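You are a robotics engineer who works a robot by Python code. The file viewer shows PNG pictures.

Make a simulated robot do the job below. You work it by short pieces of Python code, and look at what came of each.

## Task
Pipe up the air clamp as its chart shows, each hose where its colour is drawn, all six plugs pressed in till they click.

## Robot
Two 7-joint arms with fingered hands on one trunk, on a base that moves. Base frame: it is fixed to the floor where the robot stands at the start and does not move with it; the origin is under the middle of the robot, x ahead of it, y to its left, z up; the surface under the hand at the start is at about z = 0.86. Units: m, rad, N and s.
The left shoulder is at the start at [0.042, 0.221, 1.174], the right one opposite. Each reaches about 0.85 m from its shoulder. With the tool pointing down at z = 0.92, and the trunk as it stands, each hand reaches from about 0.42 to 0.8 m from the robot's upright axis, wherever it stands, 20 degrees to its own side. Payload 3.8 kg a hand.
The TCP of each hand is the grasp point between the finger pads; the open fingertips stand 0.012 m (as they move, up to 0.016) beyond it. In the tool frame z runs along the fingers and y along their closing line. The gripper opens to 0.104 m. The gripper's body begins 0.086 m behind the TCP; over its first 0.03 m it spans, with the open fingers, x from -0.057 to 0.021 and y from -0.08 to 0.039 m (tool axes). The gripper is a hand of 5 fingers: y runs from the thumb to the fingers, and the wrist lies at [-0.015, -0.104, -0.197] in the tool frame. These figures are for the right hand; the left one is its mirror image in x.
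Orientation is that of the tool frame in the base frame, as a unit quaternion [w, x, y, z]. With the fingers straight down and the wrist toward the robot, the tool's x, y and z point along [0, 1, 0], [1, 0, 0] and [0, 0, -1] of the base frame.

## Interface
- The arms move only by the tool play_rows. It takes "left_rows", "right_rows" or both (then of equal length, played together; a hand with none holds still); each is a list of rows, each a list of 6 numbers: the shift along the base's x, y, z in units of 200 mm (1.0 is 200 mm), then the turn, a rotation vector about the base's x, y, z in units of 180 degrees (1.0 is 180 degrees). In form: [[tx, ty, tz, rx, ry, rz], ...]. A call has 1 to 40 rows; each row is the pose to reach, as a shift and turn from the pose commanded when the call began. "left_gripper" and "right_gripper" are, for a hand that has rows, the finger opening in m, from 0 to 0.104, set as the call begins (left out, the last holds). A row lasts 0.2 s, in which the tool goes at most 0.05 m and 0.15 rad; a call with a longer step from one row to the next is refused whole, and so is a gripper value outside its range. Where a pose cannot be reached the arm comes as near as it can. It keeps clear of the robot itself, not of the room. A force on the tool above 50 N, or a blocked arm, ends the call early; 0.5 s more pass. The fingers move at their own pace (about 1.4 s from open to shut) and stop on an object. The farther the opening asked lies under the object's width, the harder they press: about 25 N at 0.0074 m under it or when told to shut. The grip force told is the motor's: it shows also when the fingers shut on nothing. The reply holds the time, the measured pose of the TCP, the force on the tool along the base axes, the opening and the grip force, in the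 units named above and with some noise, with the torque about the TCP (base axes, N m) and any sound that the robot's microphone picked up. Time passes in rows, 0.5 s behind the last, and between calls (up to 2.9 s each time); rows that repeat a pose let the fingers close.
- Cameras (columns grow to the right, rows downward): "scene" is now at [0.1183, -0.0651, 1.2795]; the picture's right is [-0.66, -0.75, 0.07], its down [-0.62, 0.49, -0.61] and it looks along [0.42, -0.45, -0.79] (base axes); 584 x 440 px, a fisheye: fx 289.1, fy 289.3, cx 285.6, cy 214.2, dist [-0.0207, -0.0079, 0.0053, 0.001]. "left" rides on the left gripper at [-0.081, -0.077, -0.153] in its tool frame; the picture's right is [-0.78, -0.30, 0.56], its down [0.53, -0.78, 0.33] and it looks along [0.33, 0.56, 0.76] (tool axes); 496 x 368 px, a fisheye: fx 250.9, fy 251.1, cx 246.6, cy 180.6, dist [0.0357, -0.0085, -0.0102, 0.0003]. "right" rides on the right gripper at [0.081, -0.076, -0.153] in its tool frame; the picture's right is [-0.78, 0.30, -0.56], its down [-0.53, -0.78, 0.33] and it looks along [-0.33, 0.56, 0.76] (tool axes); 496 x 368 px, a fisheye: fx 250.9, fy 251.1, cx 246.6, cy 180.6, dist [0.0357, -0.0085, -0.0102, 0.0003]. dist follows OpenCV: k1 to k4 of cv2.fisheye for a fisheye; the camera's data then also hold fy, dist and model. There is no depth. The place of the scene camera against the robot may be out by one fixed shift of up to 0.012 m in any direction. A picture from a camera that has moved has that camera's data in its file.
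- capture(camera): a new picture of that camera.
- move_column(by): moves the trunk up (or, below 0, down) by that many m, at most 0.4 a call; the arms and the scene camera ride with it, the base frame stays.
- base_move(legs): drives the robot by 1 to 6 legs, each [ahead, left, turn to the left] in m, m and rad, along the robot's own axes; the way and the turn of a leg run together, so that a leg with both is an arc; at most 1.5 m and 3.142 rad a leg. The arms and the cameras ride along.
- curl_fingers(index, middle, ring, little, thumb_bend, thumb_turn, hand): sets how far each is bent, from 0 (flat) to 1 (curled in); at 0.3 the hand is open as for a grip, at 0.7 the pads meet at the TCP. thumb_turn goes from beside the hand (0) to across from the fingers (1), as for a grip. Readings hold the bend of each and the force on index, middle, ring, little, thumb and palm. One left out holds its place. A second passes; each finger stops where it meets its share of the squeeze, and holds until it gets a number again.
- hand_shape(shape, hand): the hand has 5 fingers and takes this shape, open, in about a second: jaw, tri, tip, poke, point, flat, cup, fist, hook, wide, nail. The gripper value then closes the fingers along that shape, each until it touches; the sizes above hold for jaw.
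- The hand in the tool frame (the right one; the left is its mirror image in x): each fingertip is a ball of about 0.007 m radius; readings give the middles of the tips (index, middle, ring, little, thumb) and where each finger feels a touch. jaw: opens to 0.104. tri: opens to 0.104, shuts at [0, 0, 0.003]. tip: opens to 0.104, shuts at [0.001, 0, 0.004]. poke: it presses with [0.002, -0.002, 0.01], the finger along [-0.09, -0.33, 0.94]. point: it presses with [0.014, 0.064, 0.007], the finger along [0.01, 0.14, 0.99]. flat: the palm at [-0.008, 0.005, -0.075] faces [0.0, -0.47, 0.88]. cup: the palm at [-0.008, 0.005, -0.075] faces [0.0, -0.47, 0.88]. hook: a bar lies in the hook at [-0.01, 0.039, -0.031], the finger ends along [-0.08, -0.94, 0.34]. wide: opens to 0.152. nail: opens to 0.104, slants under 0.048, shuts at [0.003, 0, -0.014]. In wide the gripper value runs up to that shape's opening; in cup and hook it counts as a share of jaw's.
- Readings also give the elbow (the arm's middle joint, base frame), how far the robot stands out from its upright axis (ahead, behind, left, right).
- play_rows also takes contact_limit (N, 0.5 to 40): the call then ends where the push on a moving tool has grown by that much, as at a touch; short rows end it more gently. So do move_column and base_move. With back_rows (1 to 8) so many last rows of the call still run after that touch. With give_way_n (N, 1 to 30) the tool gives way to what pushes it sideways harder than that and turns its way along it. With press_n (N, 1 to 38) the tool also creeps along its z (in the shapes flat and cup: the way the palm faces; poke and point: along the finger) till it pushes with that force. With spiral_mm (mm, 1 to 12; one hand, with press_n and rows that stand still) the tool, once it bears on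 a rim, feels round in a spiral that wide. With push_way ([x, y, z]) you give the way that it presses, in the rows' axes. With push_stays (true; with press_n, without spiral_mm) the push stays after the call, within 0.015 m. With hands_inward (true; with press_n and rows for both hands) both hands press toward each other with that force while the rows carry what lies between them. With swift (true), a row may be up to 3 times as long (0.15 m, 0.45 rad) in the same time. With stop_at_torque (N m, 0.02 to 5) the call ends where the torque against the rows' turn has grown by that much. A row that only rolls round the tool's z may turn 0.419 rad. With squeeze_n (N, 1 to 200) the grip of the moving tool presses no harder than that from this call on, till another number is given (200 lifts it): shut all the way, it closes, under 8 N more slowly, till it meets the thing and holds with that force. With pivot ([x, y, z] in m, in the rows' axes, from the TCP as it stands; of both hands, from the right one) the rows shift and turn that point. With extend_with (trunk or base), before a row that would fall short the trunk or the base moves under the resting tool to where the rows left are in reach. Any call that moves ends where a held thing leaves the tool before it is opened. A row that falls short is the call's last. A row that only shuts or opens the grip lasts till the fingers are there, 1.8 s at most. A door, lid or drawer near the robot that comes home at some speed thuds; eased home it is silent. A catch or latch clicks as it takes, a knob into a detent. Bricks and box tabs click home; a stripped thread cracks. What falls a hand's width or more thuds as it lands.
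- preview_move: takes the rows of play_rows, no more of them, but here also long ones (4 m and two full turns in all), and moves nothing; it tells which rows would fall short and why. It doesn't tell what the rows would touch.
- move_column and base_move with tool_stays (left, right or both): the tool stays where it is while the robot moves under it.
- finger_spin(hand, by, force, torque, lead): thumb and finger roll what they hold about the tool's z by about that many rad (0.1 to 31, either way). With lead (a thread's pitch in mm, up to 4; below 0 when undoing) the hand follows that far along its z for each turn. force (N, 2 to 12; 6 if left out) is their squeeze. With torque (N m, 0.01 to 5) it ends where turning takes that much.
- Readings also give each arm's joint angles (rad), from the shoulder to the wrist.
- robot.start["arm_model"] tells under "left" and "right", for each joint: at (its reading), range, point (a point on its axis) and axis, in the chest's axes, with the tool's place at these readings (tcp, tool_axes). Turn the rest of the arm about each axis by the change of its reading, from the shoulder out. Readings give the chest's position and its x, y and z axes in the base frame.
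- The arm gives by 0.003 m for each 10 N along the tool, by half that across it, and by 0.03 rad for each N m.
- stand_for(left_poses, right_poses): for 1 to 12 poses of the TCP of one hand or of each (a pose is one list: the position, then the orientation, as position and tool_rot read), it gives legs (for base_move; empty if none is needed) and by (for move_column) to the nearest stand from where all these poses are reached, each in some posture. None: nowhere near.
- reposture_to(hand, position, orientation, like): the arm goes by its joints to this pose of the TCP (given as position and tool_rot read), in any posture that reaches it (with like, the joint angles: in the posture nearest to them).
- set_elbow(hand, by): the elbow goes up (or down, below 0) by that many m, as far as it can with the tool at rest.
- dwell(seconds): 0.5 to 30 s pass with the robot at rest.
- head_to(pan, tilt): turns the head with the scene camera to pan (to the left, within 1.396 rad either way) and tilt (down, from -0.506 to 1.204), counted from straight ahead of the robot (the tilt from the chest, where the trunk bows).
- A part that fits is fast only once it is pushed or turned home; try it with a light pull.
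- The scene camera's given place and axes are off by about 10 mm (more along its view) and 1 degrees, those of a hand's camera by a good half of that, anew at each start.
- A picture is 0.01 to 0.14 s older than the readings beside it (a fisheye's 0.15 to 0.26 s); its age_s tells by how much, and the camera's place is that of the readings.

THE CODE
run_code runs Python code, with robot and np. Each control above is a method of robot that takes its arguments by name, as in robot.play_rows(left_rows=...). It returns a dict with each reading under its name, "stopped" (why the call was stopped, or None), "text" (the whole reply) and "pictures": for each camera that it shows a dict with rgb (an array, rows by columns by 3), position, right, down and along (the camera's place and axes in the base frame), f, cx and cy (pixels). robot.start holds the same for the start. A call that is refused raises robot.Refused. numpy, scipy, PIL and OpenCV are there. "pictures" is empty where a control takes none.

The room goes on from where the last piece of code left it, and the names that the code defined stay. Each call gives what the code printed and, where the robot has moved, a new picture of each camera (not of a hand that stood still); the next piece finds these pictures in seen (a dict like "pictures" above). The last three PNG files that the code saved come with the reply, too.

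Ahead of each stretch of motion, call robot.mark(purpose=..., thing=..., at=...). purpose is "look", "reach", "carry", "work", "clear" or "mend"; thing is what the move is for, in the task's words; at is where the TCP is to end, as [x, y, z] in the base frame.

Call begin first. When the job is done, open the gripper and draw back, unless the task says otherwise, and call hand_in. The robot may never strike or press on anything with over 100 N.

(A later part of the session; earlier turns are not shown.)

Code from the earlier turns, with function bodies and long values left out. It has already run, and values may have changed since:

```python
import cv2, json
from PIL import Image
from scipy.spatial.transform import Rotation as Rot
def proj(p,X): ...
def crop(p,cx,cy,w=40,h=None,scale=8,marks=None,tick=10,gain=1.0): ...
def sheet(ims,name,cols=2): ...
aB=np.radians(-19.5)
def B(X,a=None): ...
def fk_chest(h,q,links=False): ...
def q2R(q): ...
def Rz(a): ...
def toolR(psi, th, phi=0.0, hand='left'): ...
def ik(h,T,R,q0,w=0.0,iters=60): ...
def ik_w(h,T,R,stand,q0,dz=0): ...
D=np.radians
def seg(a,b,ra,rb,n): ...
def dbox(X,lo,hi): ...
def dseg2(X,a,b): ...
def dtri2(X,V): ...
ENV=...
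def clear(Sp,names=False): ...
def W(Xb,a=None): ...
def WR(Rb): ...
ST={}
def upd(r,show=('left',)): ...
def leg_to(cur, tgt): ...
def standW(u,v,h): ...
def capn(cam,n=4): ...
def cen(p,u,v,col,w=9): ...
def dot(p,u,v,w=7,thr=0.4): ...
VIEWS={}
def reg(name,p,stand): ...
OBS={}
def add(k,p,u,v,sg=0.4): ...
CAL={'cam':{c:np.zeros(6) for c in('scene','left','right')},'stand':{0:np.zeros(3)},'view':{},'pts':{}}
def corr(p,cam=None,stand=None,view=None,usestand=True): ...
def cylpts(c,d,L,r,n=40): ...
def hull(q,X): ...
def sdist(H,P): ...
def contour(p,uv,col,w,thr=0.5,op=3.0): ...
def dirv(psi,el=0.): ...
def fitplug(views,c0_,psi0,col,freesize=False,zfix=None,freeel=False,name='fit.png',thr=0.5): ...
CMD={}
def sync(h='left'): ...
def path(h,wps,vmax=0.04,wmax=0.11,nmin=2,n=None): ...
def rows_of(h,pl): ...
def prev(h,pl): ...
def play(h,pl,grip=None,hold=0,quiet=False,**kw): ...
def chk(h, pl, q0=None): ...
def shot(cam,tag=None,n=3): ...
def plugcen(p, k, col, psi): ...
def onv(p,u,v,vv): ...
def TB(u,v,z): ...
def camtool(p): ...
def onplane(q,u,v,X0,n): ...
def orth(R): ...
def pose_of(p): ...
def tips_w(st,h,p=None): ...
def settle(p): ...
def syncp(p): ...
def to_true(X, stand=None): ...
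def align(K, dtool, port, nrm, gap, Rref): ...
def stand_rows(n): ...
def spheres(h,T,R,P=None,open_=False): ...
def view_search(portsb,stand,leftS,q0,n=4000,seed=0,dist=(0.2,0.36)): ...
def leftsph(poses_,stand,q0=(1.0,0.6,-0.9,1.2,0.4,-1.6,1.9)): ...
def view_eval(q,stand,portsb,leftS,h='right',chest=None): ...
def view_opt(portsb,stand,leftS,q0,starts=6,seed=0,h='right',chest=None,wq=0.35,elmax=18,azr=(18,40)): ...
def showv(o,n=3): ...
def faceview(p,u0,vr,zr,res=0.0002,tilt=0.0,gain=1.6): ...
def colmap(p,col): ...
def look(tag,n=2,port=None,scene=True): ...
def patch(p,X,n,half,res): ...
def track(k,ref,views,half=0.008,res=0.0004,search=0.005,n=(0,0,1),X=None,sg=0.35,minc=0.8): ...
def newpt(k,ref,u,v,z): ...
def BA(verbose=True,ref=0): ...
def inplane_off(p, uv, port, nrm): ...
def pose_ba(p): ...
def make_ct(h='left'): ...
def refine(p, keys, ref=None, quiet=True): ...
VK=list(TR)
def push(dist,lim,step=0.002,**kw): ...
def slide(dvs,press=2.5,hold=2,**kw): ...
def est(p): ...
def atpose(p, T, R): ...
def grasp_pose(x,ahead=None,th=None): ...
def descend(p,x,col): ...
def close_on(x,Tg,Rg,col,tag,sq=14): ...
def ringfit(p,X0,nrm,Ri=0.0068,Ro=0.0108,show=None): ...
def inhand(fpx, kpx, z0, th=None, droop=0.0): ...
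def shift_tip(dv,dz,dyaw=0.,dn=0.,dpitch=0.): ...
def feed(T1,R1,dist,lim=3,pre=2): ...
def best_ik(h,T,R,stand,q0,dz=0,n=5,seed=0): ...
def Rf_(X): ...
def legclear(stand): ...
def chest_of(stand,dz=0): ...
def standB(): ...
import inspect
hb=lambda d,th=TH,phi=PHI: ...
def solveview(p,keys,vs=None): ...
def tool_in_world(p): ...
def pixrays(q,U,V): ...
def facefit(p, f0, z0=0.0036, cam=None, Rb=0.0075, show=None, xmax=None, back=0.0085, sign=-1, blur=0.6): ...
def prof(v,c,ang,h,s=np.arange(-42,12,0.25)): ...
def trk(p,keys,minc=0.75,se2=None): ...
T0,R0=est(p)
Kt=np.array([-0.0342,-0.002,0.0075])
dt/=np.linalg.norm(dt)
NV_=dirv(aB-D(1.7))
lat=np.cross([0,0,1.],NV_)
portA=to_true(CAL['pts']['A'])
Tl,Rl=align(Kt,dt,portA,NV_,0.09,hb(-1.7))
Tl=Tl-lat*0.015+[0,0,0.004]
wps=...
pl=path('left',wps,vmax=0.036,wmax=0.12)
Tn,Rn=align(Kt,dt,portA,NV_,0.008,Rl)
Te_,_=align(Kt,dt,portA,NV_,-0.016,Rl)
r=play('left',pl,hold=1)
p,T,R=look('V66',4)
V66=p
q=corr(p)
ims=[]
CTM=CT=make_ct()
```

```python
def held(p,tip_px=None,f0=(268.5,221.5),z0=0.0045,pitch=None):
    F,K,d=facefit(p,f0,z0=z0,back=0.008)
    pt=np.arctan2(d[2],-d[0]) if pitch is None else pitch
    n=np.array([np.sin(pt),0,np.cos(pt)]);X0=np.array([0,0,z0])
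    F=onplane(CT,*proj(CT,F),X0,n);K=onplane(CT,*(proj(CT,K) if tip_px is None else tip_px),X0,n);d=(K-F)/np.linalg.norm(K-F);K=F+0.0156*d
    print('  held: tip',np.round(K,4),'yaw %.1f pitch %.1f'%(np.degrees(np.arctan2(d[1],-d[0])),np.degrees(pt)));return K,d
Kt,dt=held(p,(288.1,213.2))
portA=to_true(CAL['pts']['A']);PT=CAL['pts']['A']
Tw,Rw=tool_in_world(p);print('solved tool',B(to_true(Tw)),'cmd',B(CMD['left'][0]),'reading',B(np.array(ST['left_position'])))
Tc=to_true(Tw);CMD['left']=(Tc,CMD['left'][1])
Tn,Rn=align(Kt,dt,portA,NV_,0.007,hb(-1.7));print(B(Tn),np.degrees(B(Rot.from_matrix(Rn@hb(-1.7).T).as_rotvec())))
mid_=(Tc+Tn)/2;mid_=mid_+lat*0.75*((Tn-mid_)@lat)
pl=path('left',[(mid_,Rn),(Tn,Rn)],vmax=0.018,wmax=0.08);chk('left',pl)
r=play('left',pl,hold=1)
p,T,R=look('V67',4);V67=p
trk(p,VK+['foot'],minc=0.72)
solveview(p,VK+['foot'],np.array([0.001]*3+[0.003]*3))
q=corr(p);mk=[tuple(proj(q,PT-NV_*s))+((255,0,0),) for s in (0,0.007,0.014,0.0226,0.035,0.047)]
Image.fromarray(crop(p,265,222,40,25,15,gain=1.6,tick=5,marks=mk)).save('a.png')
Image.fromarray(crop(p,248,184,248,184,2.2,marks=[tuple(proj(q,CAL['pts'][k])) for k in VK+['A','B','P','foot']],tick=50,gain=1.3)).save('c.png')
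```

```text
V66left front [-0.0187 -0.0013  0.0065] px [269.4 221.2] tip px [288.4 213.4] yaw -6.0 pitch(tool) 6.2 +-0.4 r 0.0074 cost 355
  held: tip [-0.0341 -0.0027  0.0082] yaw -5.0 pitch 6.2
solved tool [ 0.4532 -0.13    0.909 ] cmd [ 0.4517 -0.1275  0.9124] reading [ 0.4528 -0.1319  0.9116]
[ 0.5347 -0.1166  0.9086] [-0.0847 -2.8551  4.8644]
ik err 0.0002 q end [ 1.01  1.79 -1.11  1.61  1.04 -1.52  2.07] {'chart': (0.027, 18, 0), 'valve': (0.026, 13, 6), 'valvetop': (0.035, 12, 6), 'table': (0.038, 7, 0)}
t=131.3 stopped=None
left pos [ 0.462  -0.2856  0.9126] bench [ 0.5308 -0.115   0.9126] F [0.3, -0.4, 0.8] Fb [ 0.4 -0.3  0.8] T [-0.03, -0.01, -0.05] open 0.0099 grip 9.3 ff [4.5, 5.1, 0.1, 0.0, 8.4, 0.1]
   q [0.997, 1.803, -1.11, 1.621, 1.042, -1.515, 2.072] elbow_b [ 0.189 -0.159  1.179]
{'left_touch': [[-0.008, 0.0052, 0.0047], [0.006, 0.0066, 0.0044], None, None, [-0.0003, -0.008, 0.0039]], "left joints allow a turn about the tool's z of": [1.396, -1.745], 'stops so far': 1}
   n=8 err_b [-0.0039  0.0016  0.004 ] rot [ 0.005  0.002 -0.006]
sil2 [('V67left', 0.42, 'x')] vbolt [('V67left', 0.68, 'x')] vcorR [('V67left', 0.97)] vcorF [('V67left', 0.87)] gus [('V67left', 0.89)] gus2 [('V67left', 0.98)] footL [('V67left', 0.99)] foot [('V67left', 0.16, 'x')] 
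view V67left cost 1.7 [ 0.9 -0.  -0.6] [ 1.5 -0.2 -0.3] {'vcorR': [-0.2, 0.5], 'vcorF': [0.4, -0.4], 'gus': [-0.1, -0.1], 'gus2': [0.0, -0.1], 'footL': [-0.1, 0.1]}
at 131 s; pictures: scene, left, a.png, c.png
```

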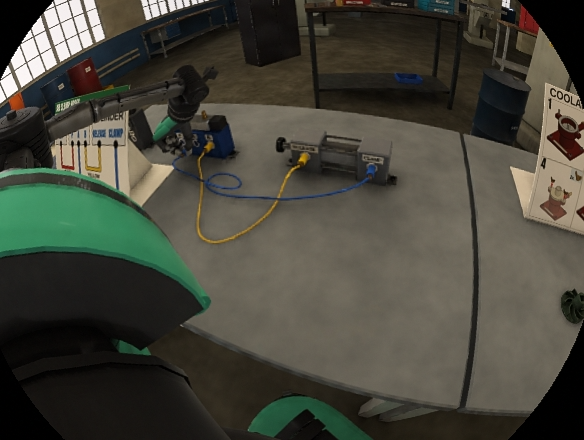

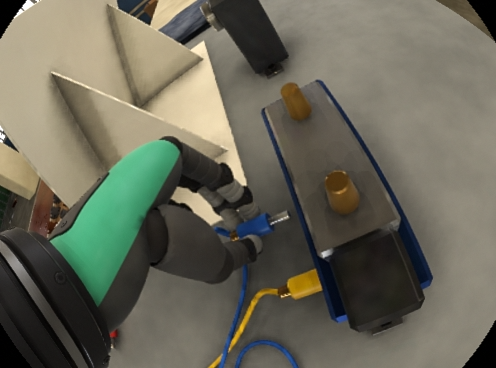

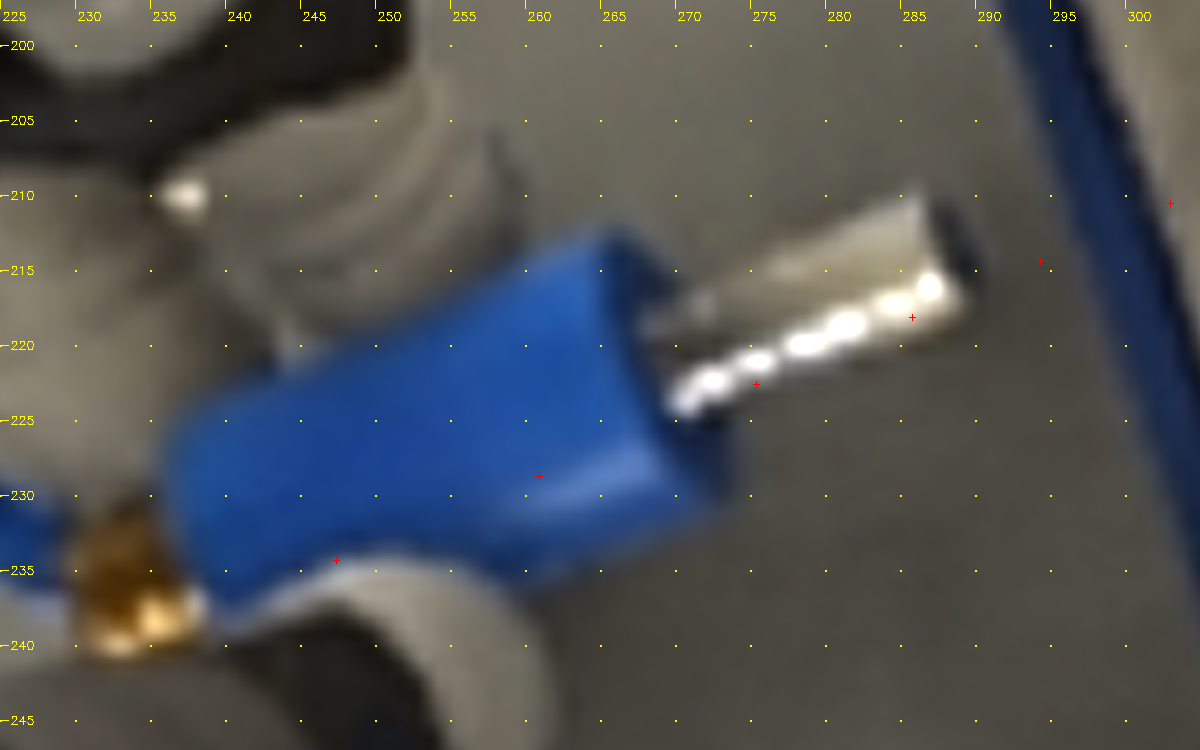

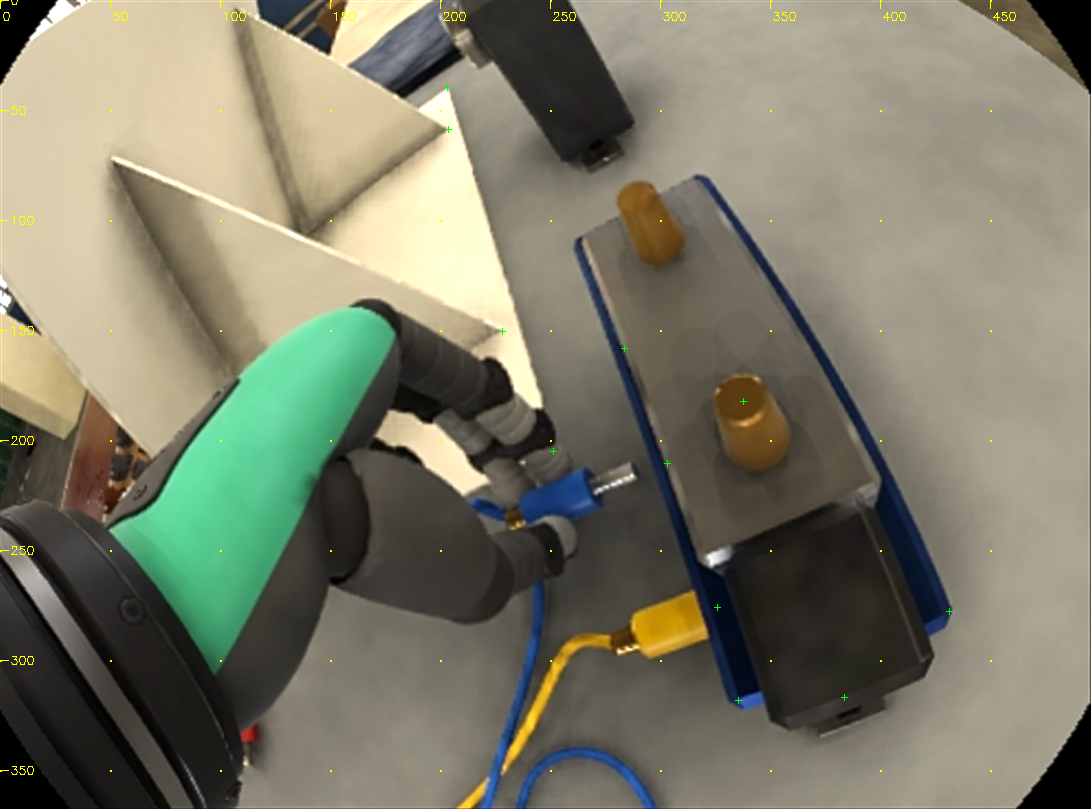

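```python
Image.fromarray(crop(p,320,235,50,70,7,gain=1.5,tick=10,marks=[tuple(proj(q,CAL['pts']['B']-NV_*s))+((255,0,0),) for s in (0,0.0125,0.025,0.031)]+[tuple(proj(q,CAL['pts'][k])) for k in ('sil2','vcorF')])).save('a.png')
Kt,dt=held(p,(288.3,213.6))
Tw,Rw=tool_in_world(p);e=Tw+Rw@Kt-PT;print('   tool',B(Tw),'pose_of',B(pose_of(p)[0]),'tip-port n,lat,z',np.round(1000*np.array([e@NV_,e@lat,e[2]]),1),'dir',B(Rw@dt))
print(B(pose_of(V66)[0]),B(tool_in_world(V66)[0]))
```

```text
V67left front [-0.0187 -0.0016  0.0064] px [269.6 221.4] tip px [288.6 213.8] yaw -6.5 pitch(tool) 5.8 +-0.4 r 0.0071 cost 411
  held: tip [-0.0342 -0.0031  0.008 ] yaw -5.7 pitch 5.8
   tool [ 0.5321 -0.1143  0.9108] pose_of [ 0.5303 -0.1146  0.9112] tip-port n,lat,z [-10.5   1.5   2.3] dir [ 0.9988 -0.0486  0.0037]
[ 0.4531 -0.13    0.9101] [ 0.454  -0.1299  0.909 ]
at 131 s; pictures: a.png
```

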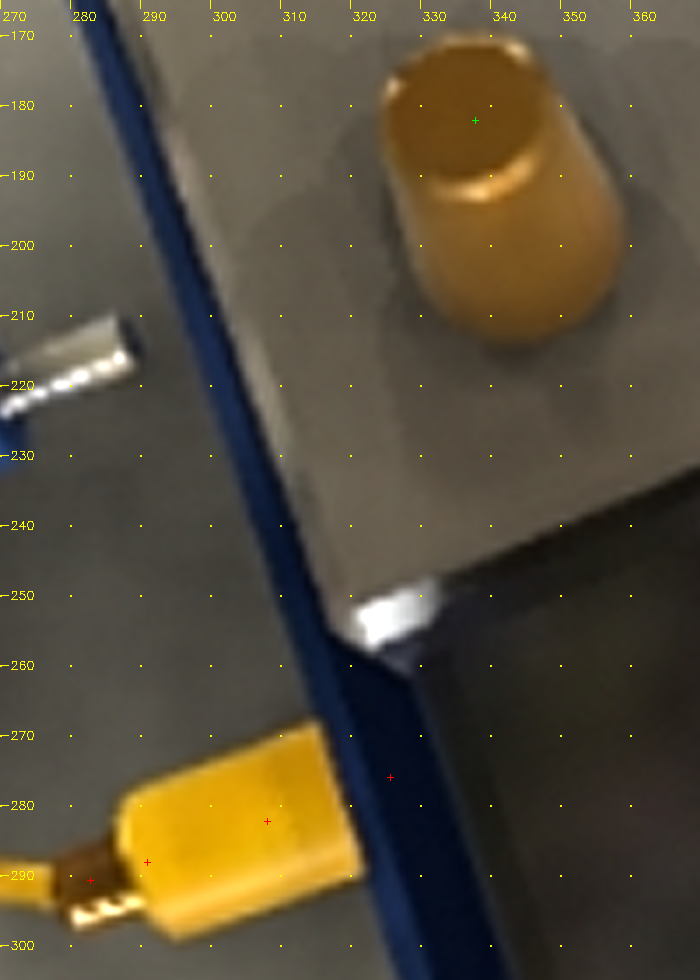

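```python
robot.mark(purpose='work',thing='blue hose plug into valve A',at=[float(v) for v in CMD['left'][0]+NV_*0.027])
Ta,Ra=shift_tip(-0.0007,-0.0013,D(0.5),dn=0.0025);T1,R1=shift_tip(-0.0014,-0.0025,D(1.0),dn=0.005)
pl=[(Ta,Ra),(T1,R1)]+[(T1+NV_*0.002*(i+1),R1) for i in range(5)]
r=play('left',pl,contact_limit=3)
def after(tag,keys,f0=(269.4,221.3),port=None,z0=0.0045):
    global Kt,dt
    p,T,R=look(tag,3);trk(p,keys,minc=0.75);solveview(p,keys,np.array([0.001]*3+[0.003]*3))
    Kt,dt=held(p,None,f0,z0)
    Tw,Rw=tool_in_world(p);e=Tw+Rw@Kt-PT;print('   tool',B(Tw),'pose_of',B(T),'tip-port n,lat,z',np.round(1000*np.array([e@NV_,e@lat,e[2]]),1),'dir',B(Rw@dt))
    q=corr(p);mk=[tuple(proj(q,PT-NV_*s))+((255,0,0),) for s in (0,0.006,0.012,0.0156,0.028,0.04)]
    Image.fromarray(crop(p,265,222,40,25,15,gain=1.6,tick=5,marks=mk)).save('a.png');return p
if r['stopped']: CMD['left']=(T1+NV_*((np.array(r['left_position'])-T1)@NV_+0.003),R1)
VK2=['vcorR','vcorF','gus','gus2','footL']
p=after('V68',VK2)
```

```text
t=133.0 stopped=None
left pos [ 0.4768 -0.2936  0.9082] bench [ 0.5475 -0.1176  0.9082] F [-1.0, 0.7, -0.5] Fb [-1.2  0.3 -0.5] T [-0.01, -0.02, 0.01] open 0.0097 grip 9.6 ff [4.6, 5.7, 0.1, 0.0, 7.7, 0.1]
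   q [0.997, 1.731, -1.079, 1.546, 1.016, -1.55, 2.061] elbow_b [ 0.204 -0.164  1.166]
{'left_touch': [[-0.0084, 0.0064, 0.0039], [0.0043, 0.0064, 0.0037], None, None, [-0.0002, -0.0076, 0.0044]], "left joints allow a turn about the tool's z of": [1.396, -1.396], 'stops so far': 1}
   n=7 err_b [-0.0022  0.0015  0.0021] rot [ 0.004  0.001 -0.001]
vcorR [('V68left', 0.96)] vcorF [('V68left', 0.52, 'x')] gus [('V68left', 0.89)] gus2 [('V68left', 0.95)] footL [('V68left', 0.99)] 
view V68left cost 1.3 [-0.4 -0.2  0.1] [0.8 0.9 0.2] {'vcorR': [0.0, -0.1], 'gus': [-0.2, 0.7], 'gus2': [-0.2, -0.2], 'footL': [0.2, -0.2]}
V68left front [-0.019  -0.0036  0.0064] px [270.8 223.6] tip px [289.6 215.1] yaw -3.9 pitch(tool) 5.8 +-0.2 r 0.0089 cost 1231
  held: tip [-0.0345 -0.0047  0.008 ] yaw -3.9 pitch 5.8
   tool [ 0.5455 -0.1169  0.908 ] pose_of [ 0.5451 -0.1168  0.9078] tip-port n,lat,z [ 3.4 -1.3 -0.6] dir [1.     0.0058 0.0036]
at 133 s; pictures: scene, left, a.png
```

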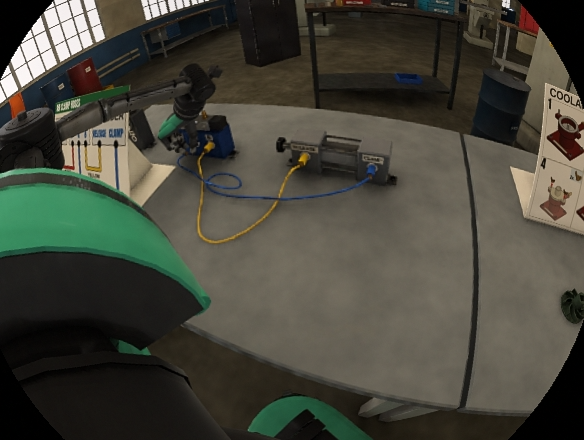

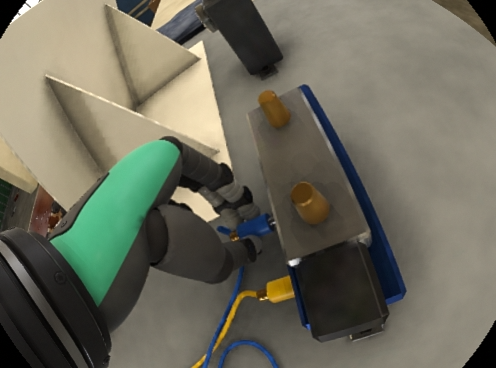

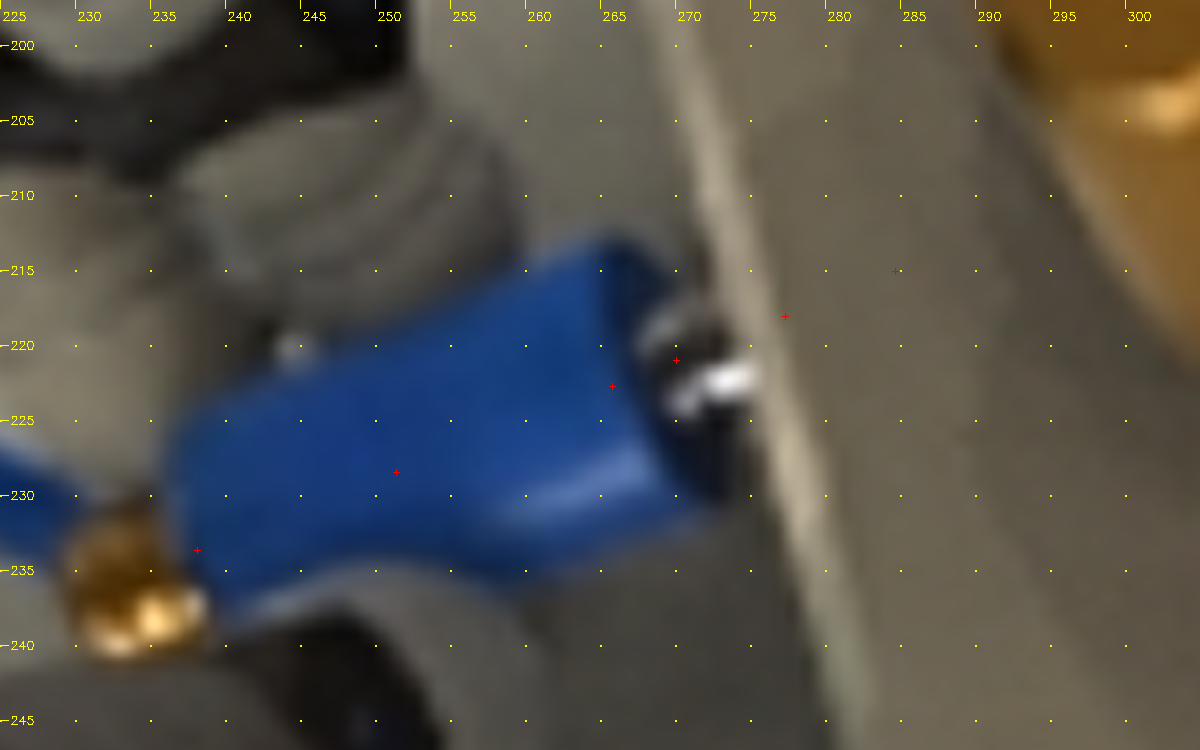

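```python
T0,R0=CMD['left']
pl=[(T0+NV_*0.002*(i+1)+np.array([0,0,0.0004]),R0) for i in range(9)]
r=play('left',pl,contact_limit=19,squeeze_n=20);print(r.get('heard'))
if r['stopped']: CMD['left']=(T0+NV_*((np.array(r['left_position'])-T0)@NV_+0.002),R0)
p,T,R=look('V69',3);print(B(T),r['left_fingertips'])
Image.fromarray(crop(p,255,222,40,25,15,gain=1.6,tick=5)).save('a.png')
```

```text
t=135.3 stopped=None
left pos [ 0.4883 -0.2963  0.9093] bench [ 0.5592 -0.1163  0.9093] F [-12.4, 5.4, -0.9] Fb [-13.5   1.   -0.9] T [0.03, 0.11, 0.11] open 0.0092 grip 19.8 ff [8.4, 13.6, 0.1, 0.0, 16.8, 0.0]
   q [1.004, 1.665, -1.044, 1.466, 0.981, -1.581, 2.019] elbow_b [ 0.218 -0.169  1.156]
{'left_touch': [[-0.0077, 0.0064, 0.0034], [0.0068, 0.0082, 0.0042], None, None, [0.0023, -0.0073, 0.0039]], "left joints allow a turn about the tool's z of": [1.396, -1.222], 'stops so far': 1}
   n=9 err_b [-0.0085  0.0033  0.0028] rot [0.007 0.008 0.005]
None
[ 0.5599 -0.1167  0.9089] [[-0.008, 0.0102, 0.0026], [0.0098, 0.01, 0.0036], [0.0246, -0.0049, -0.065], [0.0365, -0.0049, -0.0712], [0.0019, -0.0123, 0.0017]]
at 136 s; pictures: scene, left, a.png
```

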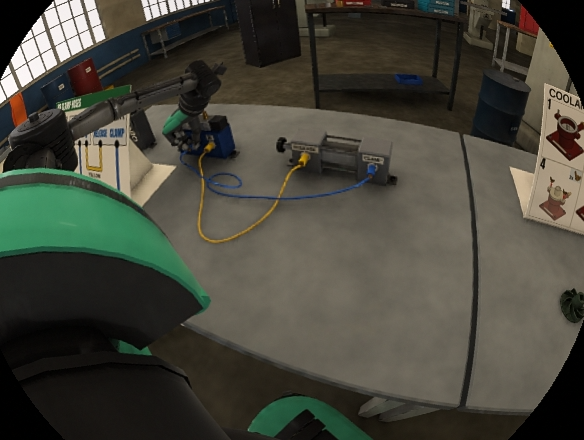

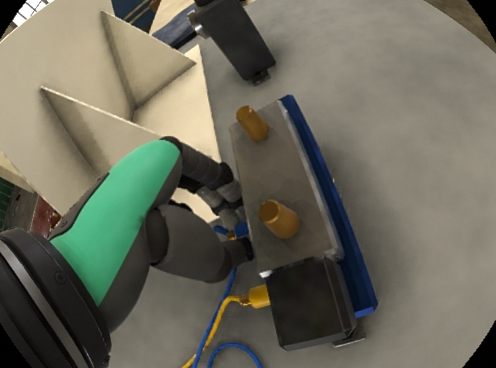

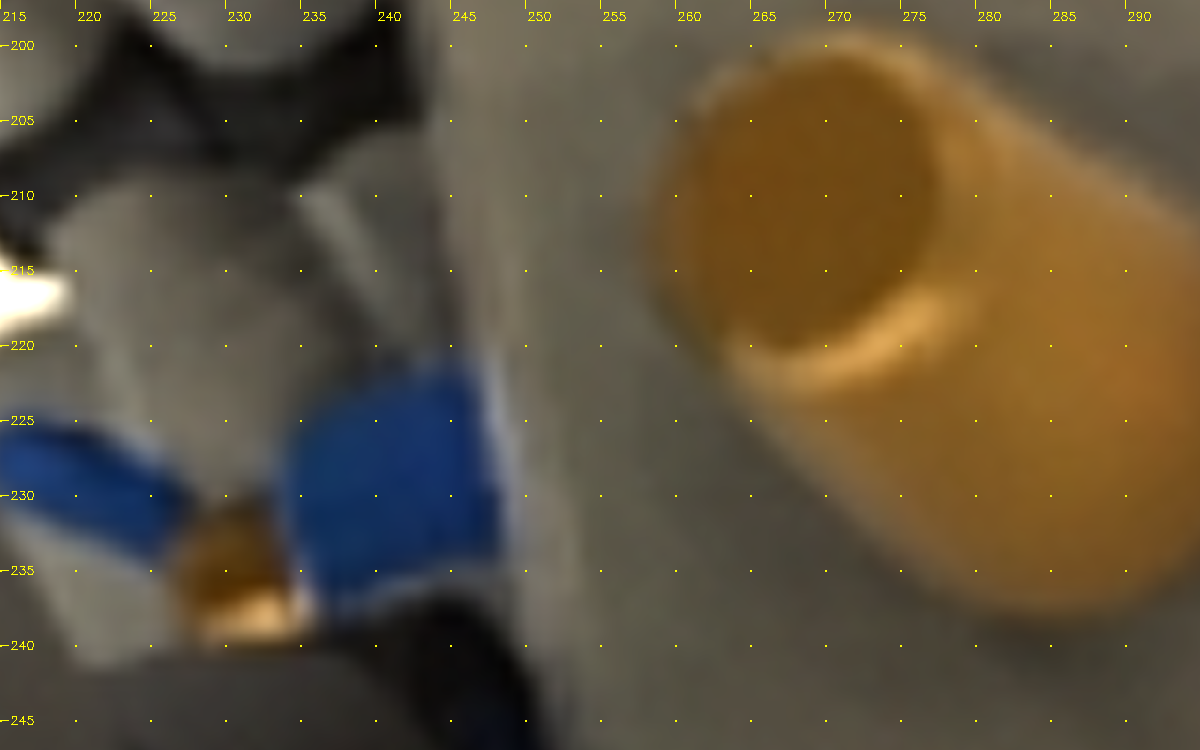

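```python
T0,R0=CMD['left']
pl=[(T0+NV_*0.0015*(i+1),R0) for i in range(4)]
r=play('left',pl,contact_limit=9);print(r.get('heard'))
if r['stopped']: CMD['left']=(T0+NV_*0.004,R0)
p,T,R=look('V70',3);print(B(T),r['left_fingertips'])
Image.fromarray(crop(p,250,265,40,55,8,gain=1.6,tick=5)).save('a.png')
```

```text
t=137.0 stopped=stopped in row 4 (left hand): the force on the tool changed by as much as was asked; the commanded pose now lies on the row's line, as far along as the tool got
left pos [ 0.4883 -0.2988  0.9106] bench [ 0.56   -0.1187  0.9106] F [-9.1, 4.6, 1.3] Fb [-10.1   1.3   1.3] T [0.04, 0.02, 0.07] open 0.0104 grip 20.2 ff [9.7, 12.8, 0.0, 0.1, 17.0, 0.1]
   q [1.0, 1.66, -1.038, 1.463, 0.977, -1.59, 2.023] elbow_b [ 0.219 -0.171  1.154]
{'left_touch': [[-0.0078, 0.0068, 0.0039], [0.0074, 0.0084, 0.0027], None, None, [0.0018, -0.007, 0.003]], "left joints allow a turn about the tool's z of": [1.396, -1.222], 'stops so far': 1, 'stopped in row 4 (left hand)': "the force on the tool changed by as much as was asked; the commanded pose now lies on the row's line, as far along as the tool got"}
   n=4 err_b [-0.0136  0.0011  0.0041] rot [0.011 0.013 0.01 ]
None
[ 0.5601 -0.1184  0.91  ] [[-0.0086, 0.0108, 0.0035], [0.0099, 0.0118, 0.0029], [0.0246, -0.0049, -0.065], [0.0365, -0.0049, -0.0712], [0.0021, -0.011, 0.0018]]
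at 137 s; pictures: scene, a.png
```

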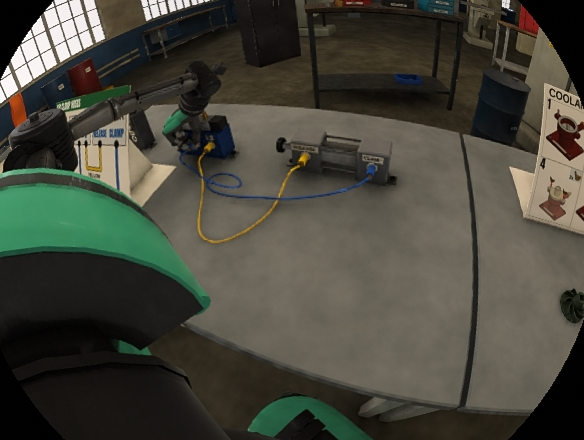

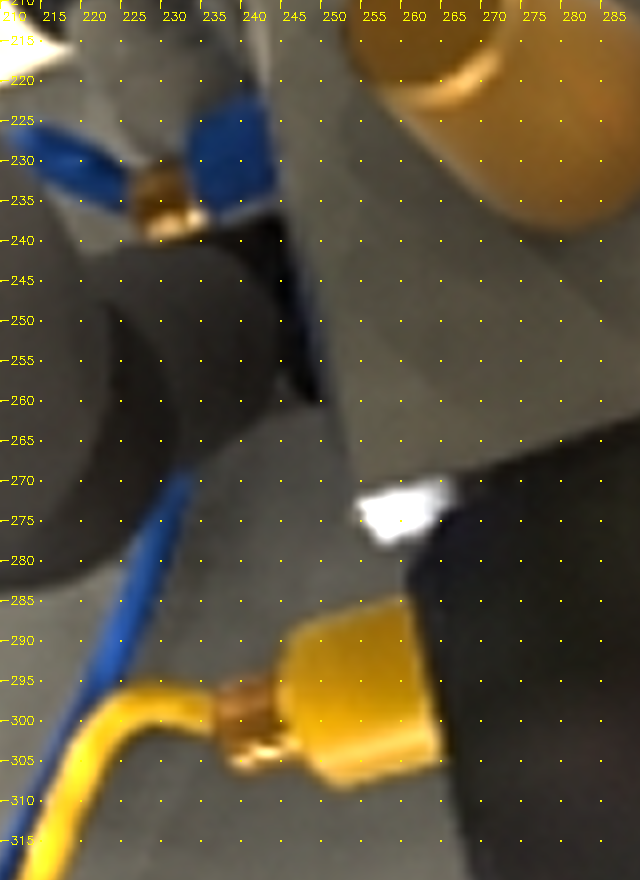

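```python
V70=p;print(r['text'])
trk(p,VK2,minc=0.75);solveview(p,VK2,np.array([0.001]*3+[0.003]*3))
q=corr(p);t=np.linspace(0,2*np.pi,24,endpoint=False)
def circ(c,rr=0.0075): return c+rr*(np.outer(np.cos(t),lat)+np.outer(np.sin(t),[0,0,1.]))
ims=[]
for k in 'AB':
    c_=CAL['pts'][k]-NV_*0.025;uv=proj(q,c_)
    ims.append(crop(p,uv[0],uv[1],18,18,16,gain=1.8,tick=5,marks=[tuple(a) for a in proj(q,circ(c_))]+[tuple(a)+((255,0,0),) for a in proj(q,circ(CAL['pts'][k]-NV_*0.031,0.004))[::2]]))
sheet(ims,'a.png',2)
ps=shot('scene','V70',4);uv=proj(corr(ps),CAL['pts']['A']);Image.fromarray(crop(ps,uv[0],uv[1],30,22,16,gain=1.6,marks=[tuple(uv)])).save('b.png')
```

```text
clock: 137.0
left_position: [0.4883, -0.2988, 0.9106]
left_tool_rot: [0.052, 0.129, 0.99, 0.016]
left_contact_force: [-9.1, 4.6, 1.3]
left_torque: [0.04, 0.02, 0.07]
left_opening: 0.0104
left_grasp_force: 20.2
left_shape: tri
left_bend: [0.68, 0.67, 1.0, 1.0, 0.66, 1.0]
left_finger forces: [9.7, 12.8, 0.0, 0.1, 17.0, 0.1]
left_fingertips: [[-0.0086, 0.0108, 0.0035], [0.0099, 0.0118, 0.0029], [0.0246, -0.0049, -0.065], [0.0365, -0.0049, -0.0712], [0.0021, -0.011, 0.0018]]
left_touch: [[-0.0078, 0.0068, 0.0039], [0.0074, 0.0084, 0.0027], -, -, [0.0018, -0.007, 0.003]]
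left_joint angles: [1.0, 1.66, -1.038, 1.463, 0.977, -1.59, 2.023]
left_elbow: [0.1488, -0.2346, 1.1539]
right_position: [-0.3612, -1.0465, 1.205]
right_tool_rot: [-0.004, 0.928, 0.372, 0.0]
right_contact_force: [0.1, -0.3, 0.3]
right_torque: [-0.04, 0.02, 0.0]
right_opening: 0.1036
right_grasp_force: 0.0
right_shape: jaw
right_bend: [0.3, 0.3, 0.3, 0.3, 0.3, 0.97]
right_finger forces: [0.1, 0.0, 0.1, 0.0, 0.0, 0.1]
right_fingertips: [[0.0058, 0.0583, 0.003], [-0.0107, 0.0588, 0.004], [-0.0275, 0.0585, 0.0002], [-0.0425, 0.0565, -0.0189], [-0.0005, -0.0586, 0.002]]
right_joint angles: [-0.068, 1.398, 1.307, 2.086, 1.698, -2.016, 0.387]
right_elbow: [-0.6022, -0.9387, 1.1168]
left joints allow a turn about the tool's z of: [1.396, -1.222]
trunk travel left (down, up): [-0.221, 0.235]
robot x, y, heading: [-0.2662, -0.5413, -0.81]
stands out: [0.419, 0.371, 0.759, 0.577]
chest position: [-0.2598, -0.5532, 1.1485]
chest axes: [[0.6821, -0.7168, -0.1446], [0.7245, 0.6893, 0.0005], [0.0993, -0.1051, 0.9895]]
head pan, tilt: [0.85, 0.723]
stops so far: 1
stopped in row 4 (left hand): the force on the tool changed by as much as was asked; the commanded pose now lies on the row's line, as far along as the tool got
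vcorR [('V70left', 0.91)] vcorF [('V70left', 0.48, 'x')] gus [('V70left', 0.39, 'x')] gus2 [('V70left', 0.95)] footL [('V70left', 0.98)] 
view V70left cost 2.7 [ 0.2  0.9 -0.5] [-1.2 -1.2 -7.9] {'vcorR': [-0.1, -0.1], 'gus2': [0.2, 0.0], 'footL': [0.2, -0.0]}
at 137 s; pictures: a.png, b.png
```

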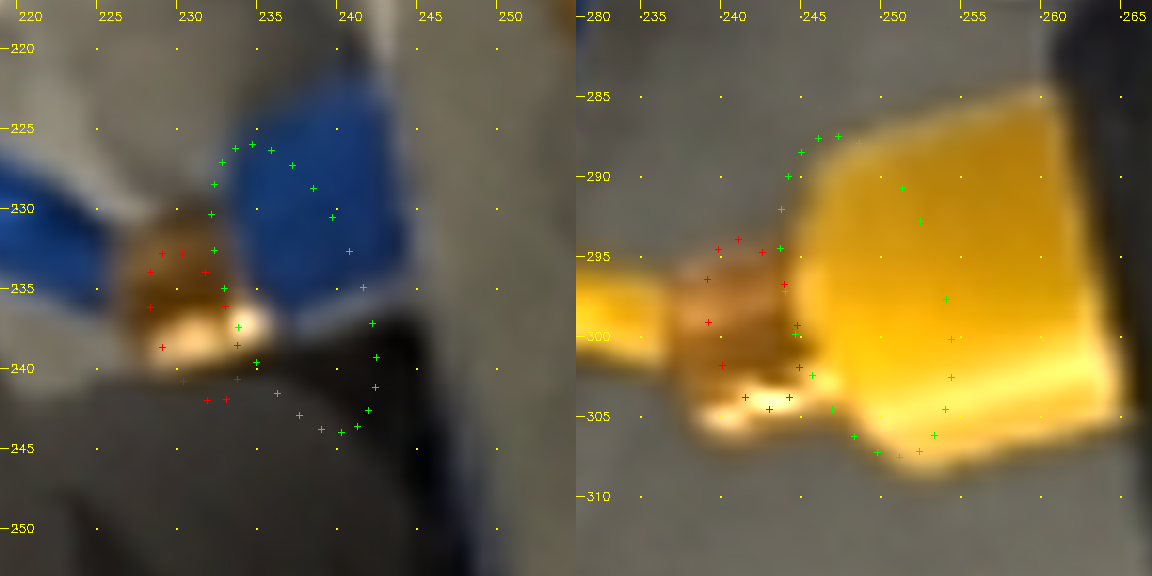

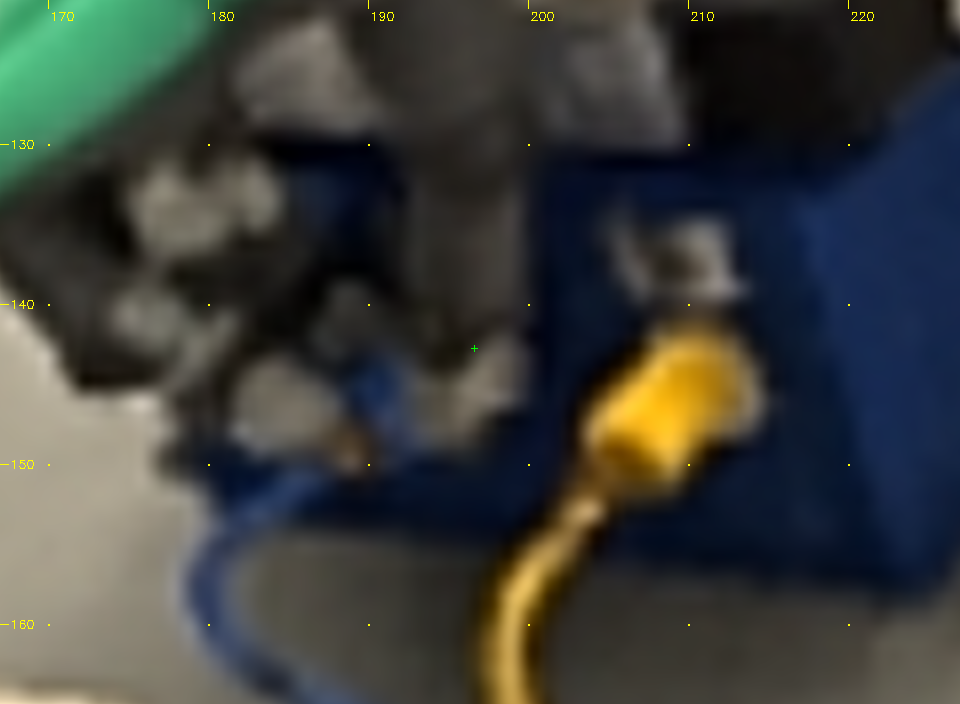

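```python
T0,R0=CMD['left']
robot.mark(purpose='work',thing='blue hose plug in A, light pull to check',at=[float(v) for v in np.array(ST['left_position'])-NV_*0.006])
r=play('left',[(T0-NV_*s,R0) for s in (0.004,0.008,0.011,0.013)],hold=2)
print(B(np.array(r['left_mean force'])),r.get('heard'))
p,T,R=look('V71',3);print(B(T))
trk(p,VK2,minc=0.75);solveview(p,VK2,np.array([0.001]*3+[0.003]*3));q=corr(p)
ims=[]
for k in 'AB':
    c_=CAL['pts'][k]-NV_*0.025;uv=proj(q,c_)
    ims.append(crop(p,uv[0],uv[1],18,18,16,gain=1.8,tick=5,marks=[tuple(a) for a in proj(q,circ(c_))]))
sheet(ims,'a.png',2)
```

```text
t=138.3 stopped=None
left pos [ 0.4855 -0.2986  0.9088] bench [ 0.5573 -0.1194  0.9088] F [9.6, -3.3, 0.7] Fb [10.2  0.1  0.7] T [-0.01, -0.03, -0.01] open 0.0088 grip 20.0 ff [8.9, 8.3, 0.0, 0.1, 15.6, 0.0]
   q [0.993, 1.71, -1.056, 1.52, 1.004, -1.548, 2.046] elbow_b [ 0.206 -0.168  1.163]
{'left_mean force': [9.48, -2.57, 0.37], 'left_touch': [[-0.0083, 0.0071, 0.0034], [0.0066, 0.0065, 0.004], None, None, [-0.0013, -0.0067, 0.0041]], 'right_mean force': [0.04, 0.37, -0.12], "left joints allow a turn about the tool's z of": [1.396, -1.396], 'stops so far': 1}
   n=6 err_b [-0.0014 -0.      0.0023] rot [ 0.002 -0.005 -0.01 ]
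[9.7941 0.7419 0.37  ] None
[ 0.5558 -0.1187  0.9095]
vcorR [('V71left', 0.94)] vcorF [('V71left', 0.45, 'x')] gus [('V71left', 0.41, 'x')] gus2 [('V71left', 0.96)] footL [('V71left', 0.99)] 
view V71left cost 0.8 [ 1.3 -0.1  0.1] [ 0.1 -1.   0.2] {'vcorR': [0.1, -0.0], 'gus2': [0.0, -0.1], 'footL': [-0.0, 0.1]}
at 138 s; pictures: scene, left, a.png
```

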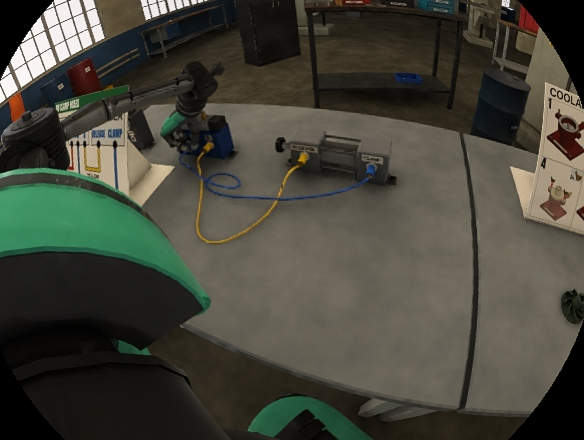

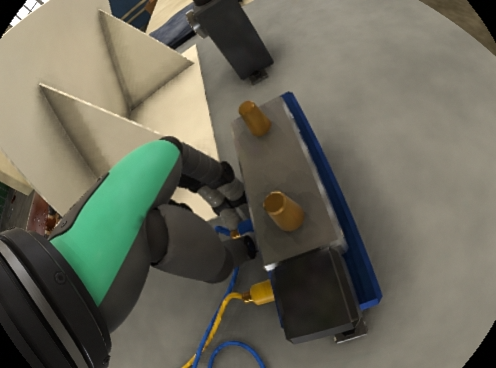

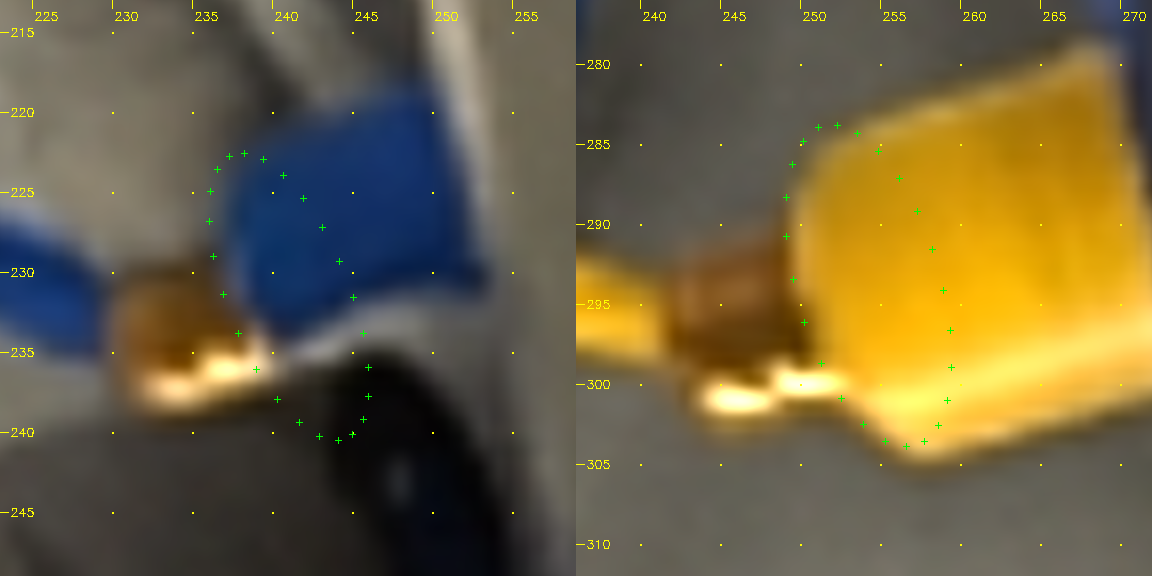

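```python
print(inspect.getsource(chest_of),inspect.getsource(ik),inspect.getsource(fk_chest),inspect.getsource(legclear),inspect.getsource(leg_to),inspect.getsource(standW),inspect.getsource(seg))
def overlay(v,h='left',cx=None,w=70,scale=6):
    s=v['st'];T=np.array(s[h+'_position']);R=q2R(s[h+'_tool_rot']);c=np.array(s['chest position']);C=np.array(s['chest axes']).T
    P=fk_chest(h,np.array(s[h+'_joint angles']),True)[2]@C.T+c;Sp=spheres(h,T,R,P);q=corr(v,usestand=False);uv=proj(q,T+R@[0,-0.05,-0.12])
    im=crop(v,uv[0],uv[1],w,int(w*0.8),scale,gain=1.6,tick=50);x0=int(round(uv[0]-w));y0=int(round(uv[1]-int(w*0.8)))
    for X in Sp:
        a=proj(q,X[:3]);rr=q['f']*X[3]/np.linalg.norm(X[:3]-q['position']);cv2.circle(im,(int((a[0]-x0)*scale),int((a[1]-y0)*scale)),int(rr*scale),(255,255,0),1)
    return im
ps=shot('scene','V71',4)
sheet([overlay(VIEWS[n],w=w,scale=sc) for n,w,sc in (('V71scene',55,5.5),('V56scene',75,4),('V22scene',75,4),('V26scene',75,4))],'a.png',2)
```

```text
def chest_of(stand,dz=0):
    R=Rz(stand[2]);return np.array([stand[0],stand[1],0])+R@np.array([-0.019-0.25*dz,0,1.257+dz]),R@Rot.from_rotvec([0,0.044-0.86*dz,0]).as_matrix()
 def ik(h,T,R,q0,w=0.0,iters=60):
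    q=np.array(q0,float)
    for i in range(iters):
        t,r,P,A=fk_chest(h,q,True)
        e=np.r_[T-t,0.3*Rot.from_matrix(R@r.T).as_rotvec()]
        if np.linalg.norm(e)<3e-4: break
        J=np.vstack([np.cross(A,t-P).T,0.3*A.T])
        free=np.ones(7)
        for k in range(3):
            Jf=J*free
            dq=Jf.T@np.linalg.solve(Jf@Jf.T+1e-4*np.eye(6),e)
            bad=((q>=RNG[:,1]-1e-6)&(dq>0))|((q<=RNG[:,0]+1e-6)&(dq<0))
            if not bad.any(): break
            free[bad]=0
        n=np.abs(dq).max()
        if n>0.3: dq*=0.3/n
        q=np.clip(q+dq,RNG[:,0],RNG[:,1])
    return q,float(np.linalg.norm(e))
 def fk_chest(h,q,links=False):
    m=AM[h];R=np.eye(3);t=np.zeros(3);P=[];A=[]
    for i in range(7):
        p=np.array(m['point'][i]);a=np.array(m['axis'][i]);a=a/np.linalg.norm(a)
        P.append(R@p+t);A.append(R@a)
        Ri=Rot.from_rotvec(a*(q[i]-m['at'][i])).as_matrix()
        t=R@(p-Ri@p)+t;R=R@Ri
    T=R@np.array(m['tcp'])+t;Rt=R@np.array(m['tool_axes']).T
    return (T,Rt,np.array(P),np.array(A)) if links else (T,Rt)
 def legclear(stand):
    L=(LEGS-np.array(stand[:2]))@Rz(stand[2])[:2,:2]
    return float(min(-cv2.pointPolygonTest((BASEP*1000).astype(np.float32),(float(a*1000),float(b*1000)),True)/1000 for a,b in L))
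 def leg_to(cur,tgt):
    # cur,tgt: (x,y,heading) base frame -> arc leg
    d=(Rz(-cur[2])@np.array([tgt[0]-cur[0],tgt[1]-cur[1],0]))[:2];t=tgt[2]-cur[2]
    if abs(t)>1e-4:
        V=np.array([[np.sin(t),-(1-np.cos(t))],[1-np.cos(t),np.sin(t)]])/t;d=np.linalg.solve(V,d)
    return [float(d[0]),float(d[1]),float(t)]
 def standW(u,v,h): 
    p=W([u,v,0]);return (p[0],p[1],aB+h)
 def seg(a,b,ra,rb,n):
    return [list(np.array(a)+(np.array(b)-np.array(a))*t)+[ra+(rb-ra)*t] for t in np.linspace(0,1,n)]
at 138 s; pictures: a.png
```

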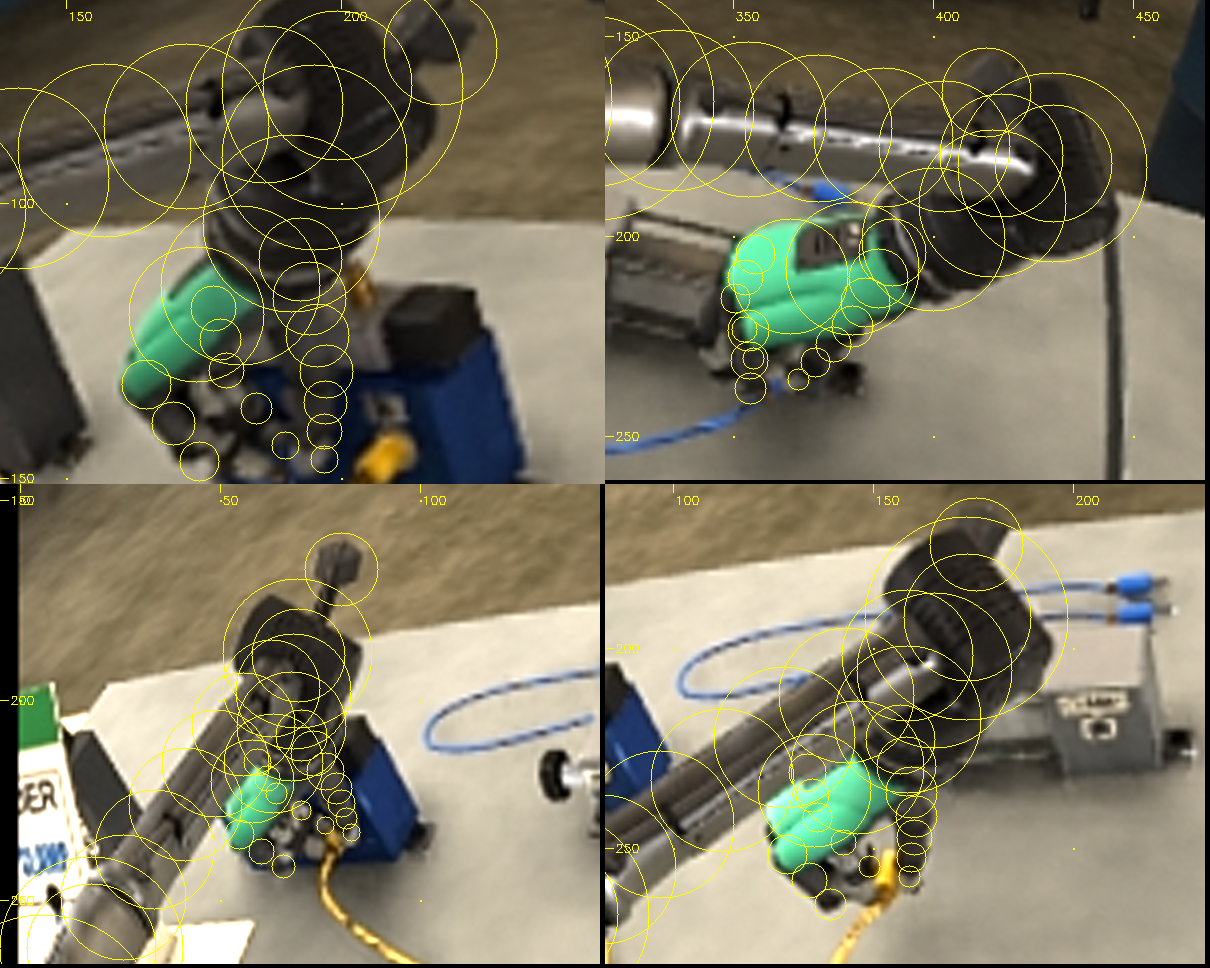

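```python
def wire(v,cx,cy,w,h,sc,gain=1.8):
    q=corr(v);im=crop(v,cx,cy,w,h,sc,gain=gain,tick=20);x0=int(round(cx-w));y0=int(round(cy-h))
    def ln(a,b,col):
        P=proj(q,np.array([W(np.array(a)+(np.array(b)-np.array(a))*t) for t in np.linspace(0,1,8)]));cv2.polylines(im,[((P-[x0,y0])*sc).astype(np.int32)],False,col,1,cv2.LINE_AA)
    for k in ('reg','gauge','knob'):
        lo,hi=ENV['boxes'][k];Cn=[[(lo,hi)[(i>>j)&1][j] for j in range(3)] for i in range(8)]
        for i in range(8):
            for j in range(3):
                if not (i>>j)&1: ln(Cn[i],Cn[i|1<<j],(0,255,0))
    for g in ENV['gus']:
        a,b,c=[(u,g,z) for u,z in ENV['gt']];ln(a,b,(255,0,0));ln(b,c,(255,0,0))
    (u0,z0),(u1,z1)=ENV['cb'],ENV['ct'];v0,v1=ENV['cv']
    for a,b in (((u0,v0,z0),(u1,v0,z1)),((u1,v0,z1),(u1,v1,z1)),((u1,v1,z1),(u0,v1,z0))): ln(a,b,(255,0,255))
    return im
ims=[]
for n in ('V71left','V22left','V47left','A0left','V2scene','V5left'):
    v=VIEWS[n];uv=proj(corr(v),TB(0.59,0.15,0.94));d_=np.linalg.norm(TB(0.59,0.15,0.94)-v['position']);w=int(v['f']*0.13/d_);print(n,np.round(B(v['position']),2),uv,w)
    ims.append(wire(v,uv[0],uv[1],w,w,215/w))
sheet(ims,'a.png',3)
Image.fromarray(wire(VIEWS['V47left'],120,80,75,80,6,1.1)).save('b.png')
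```

```text
V71left [ 0.63 -0.2   1.07] [211.8427  31.3295] 87
V22left [ 0.6  -0.24  1.08] [201.7395  19.1897] 78
V47left [ 0.66 -0.64  1.14] [143.9707  51.025 ] 39
A0left [0.43 0.04 1.29] [311.5625 178.7579] 81
V2scene [ 0.02 -0.68  1.38] [ 12.5189 226.6428] 34
V5left [ 0.51 -0.28  1.08] [246.4541  -9.2542] 71
at 138 s; pictures: a.png, b.png
```

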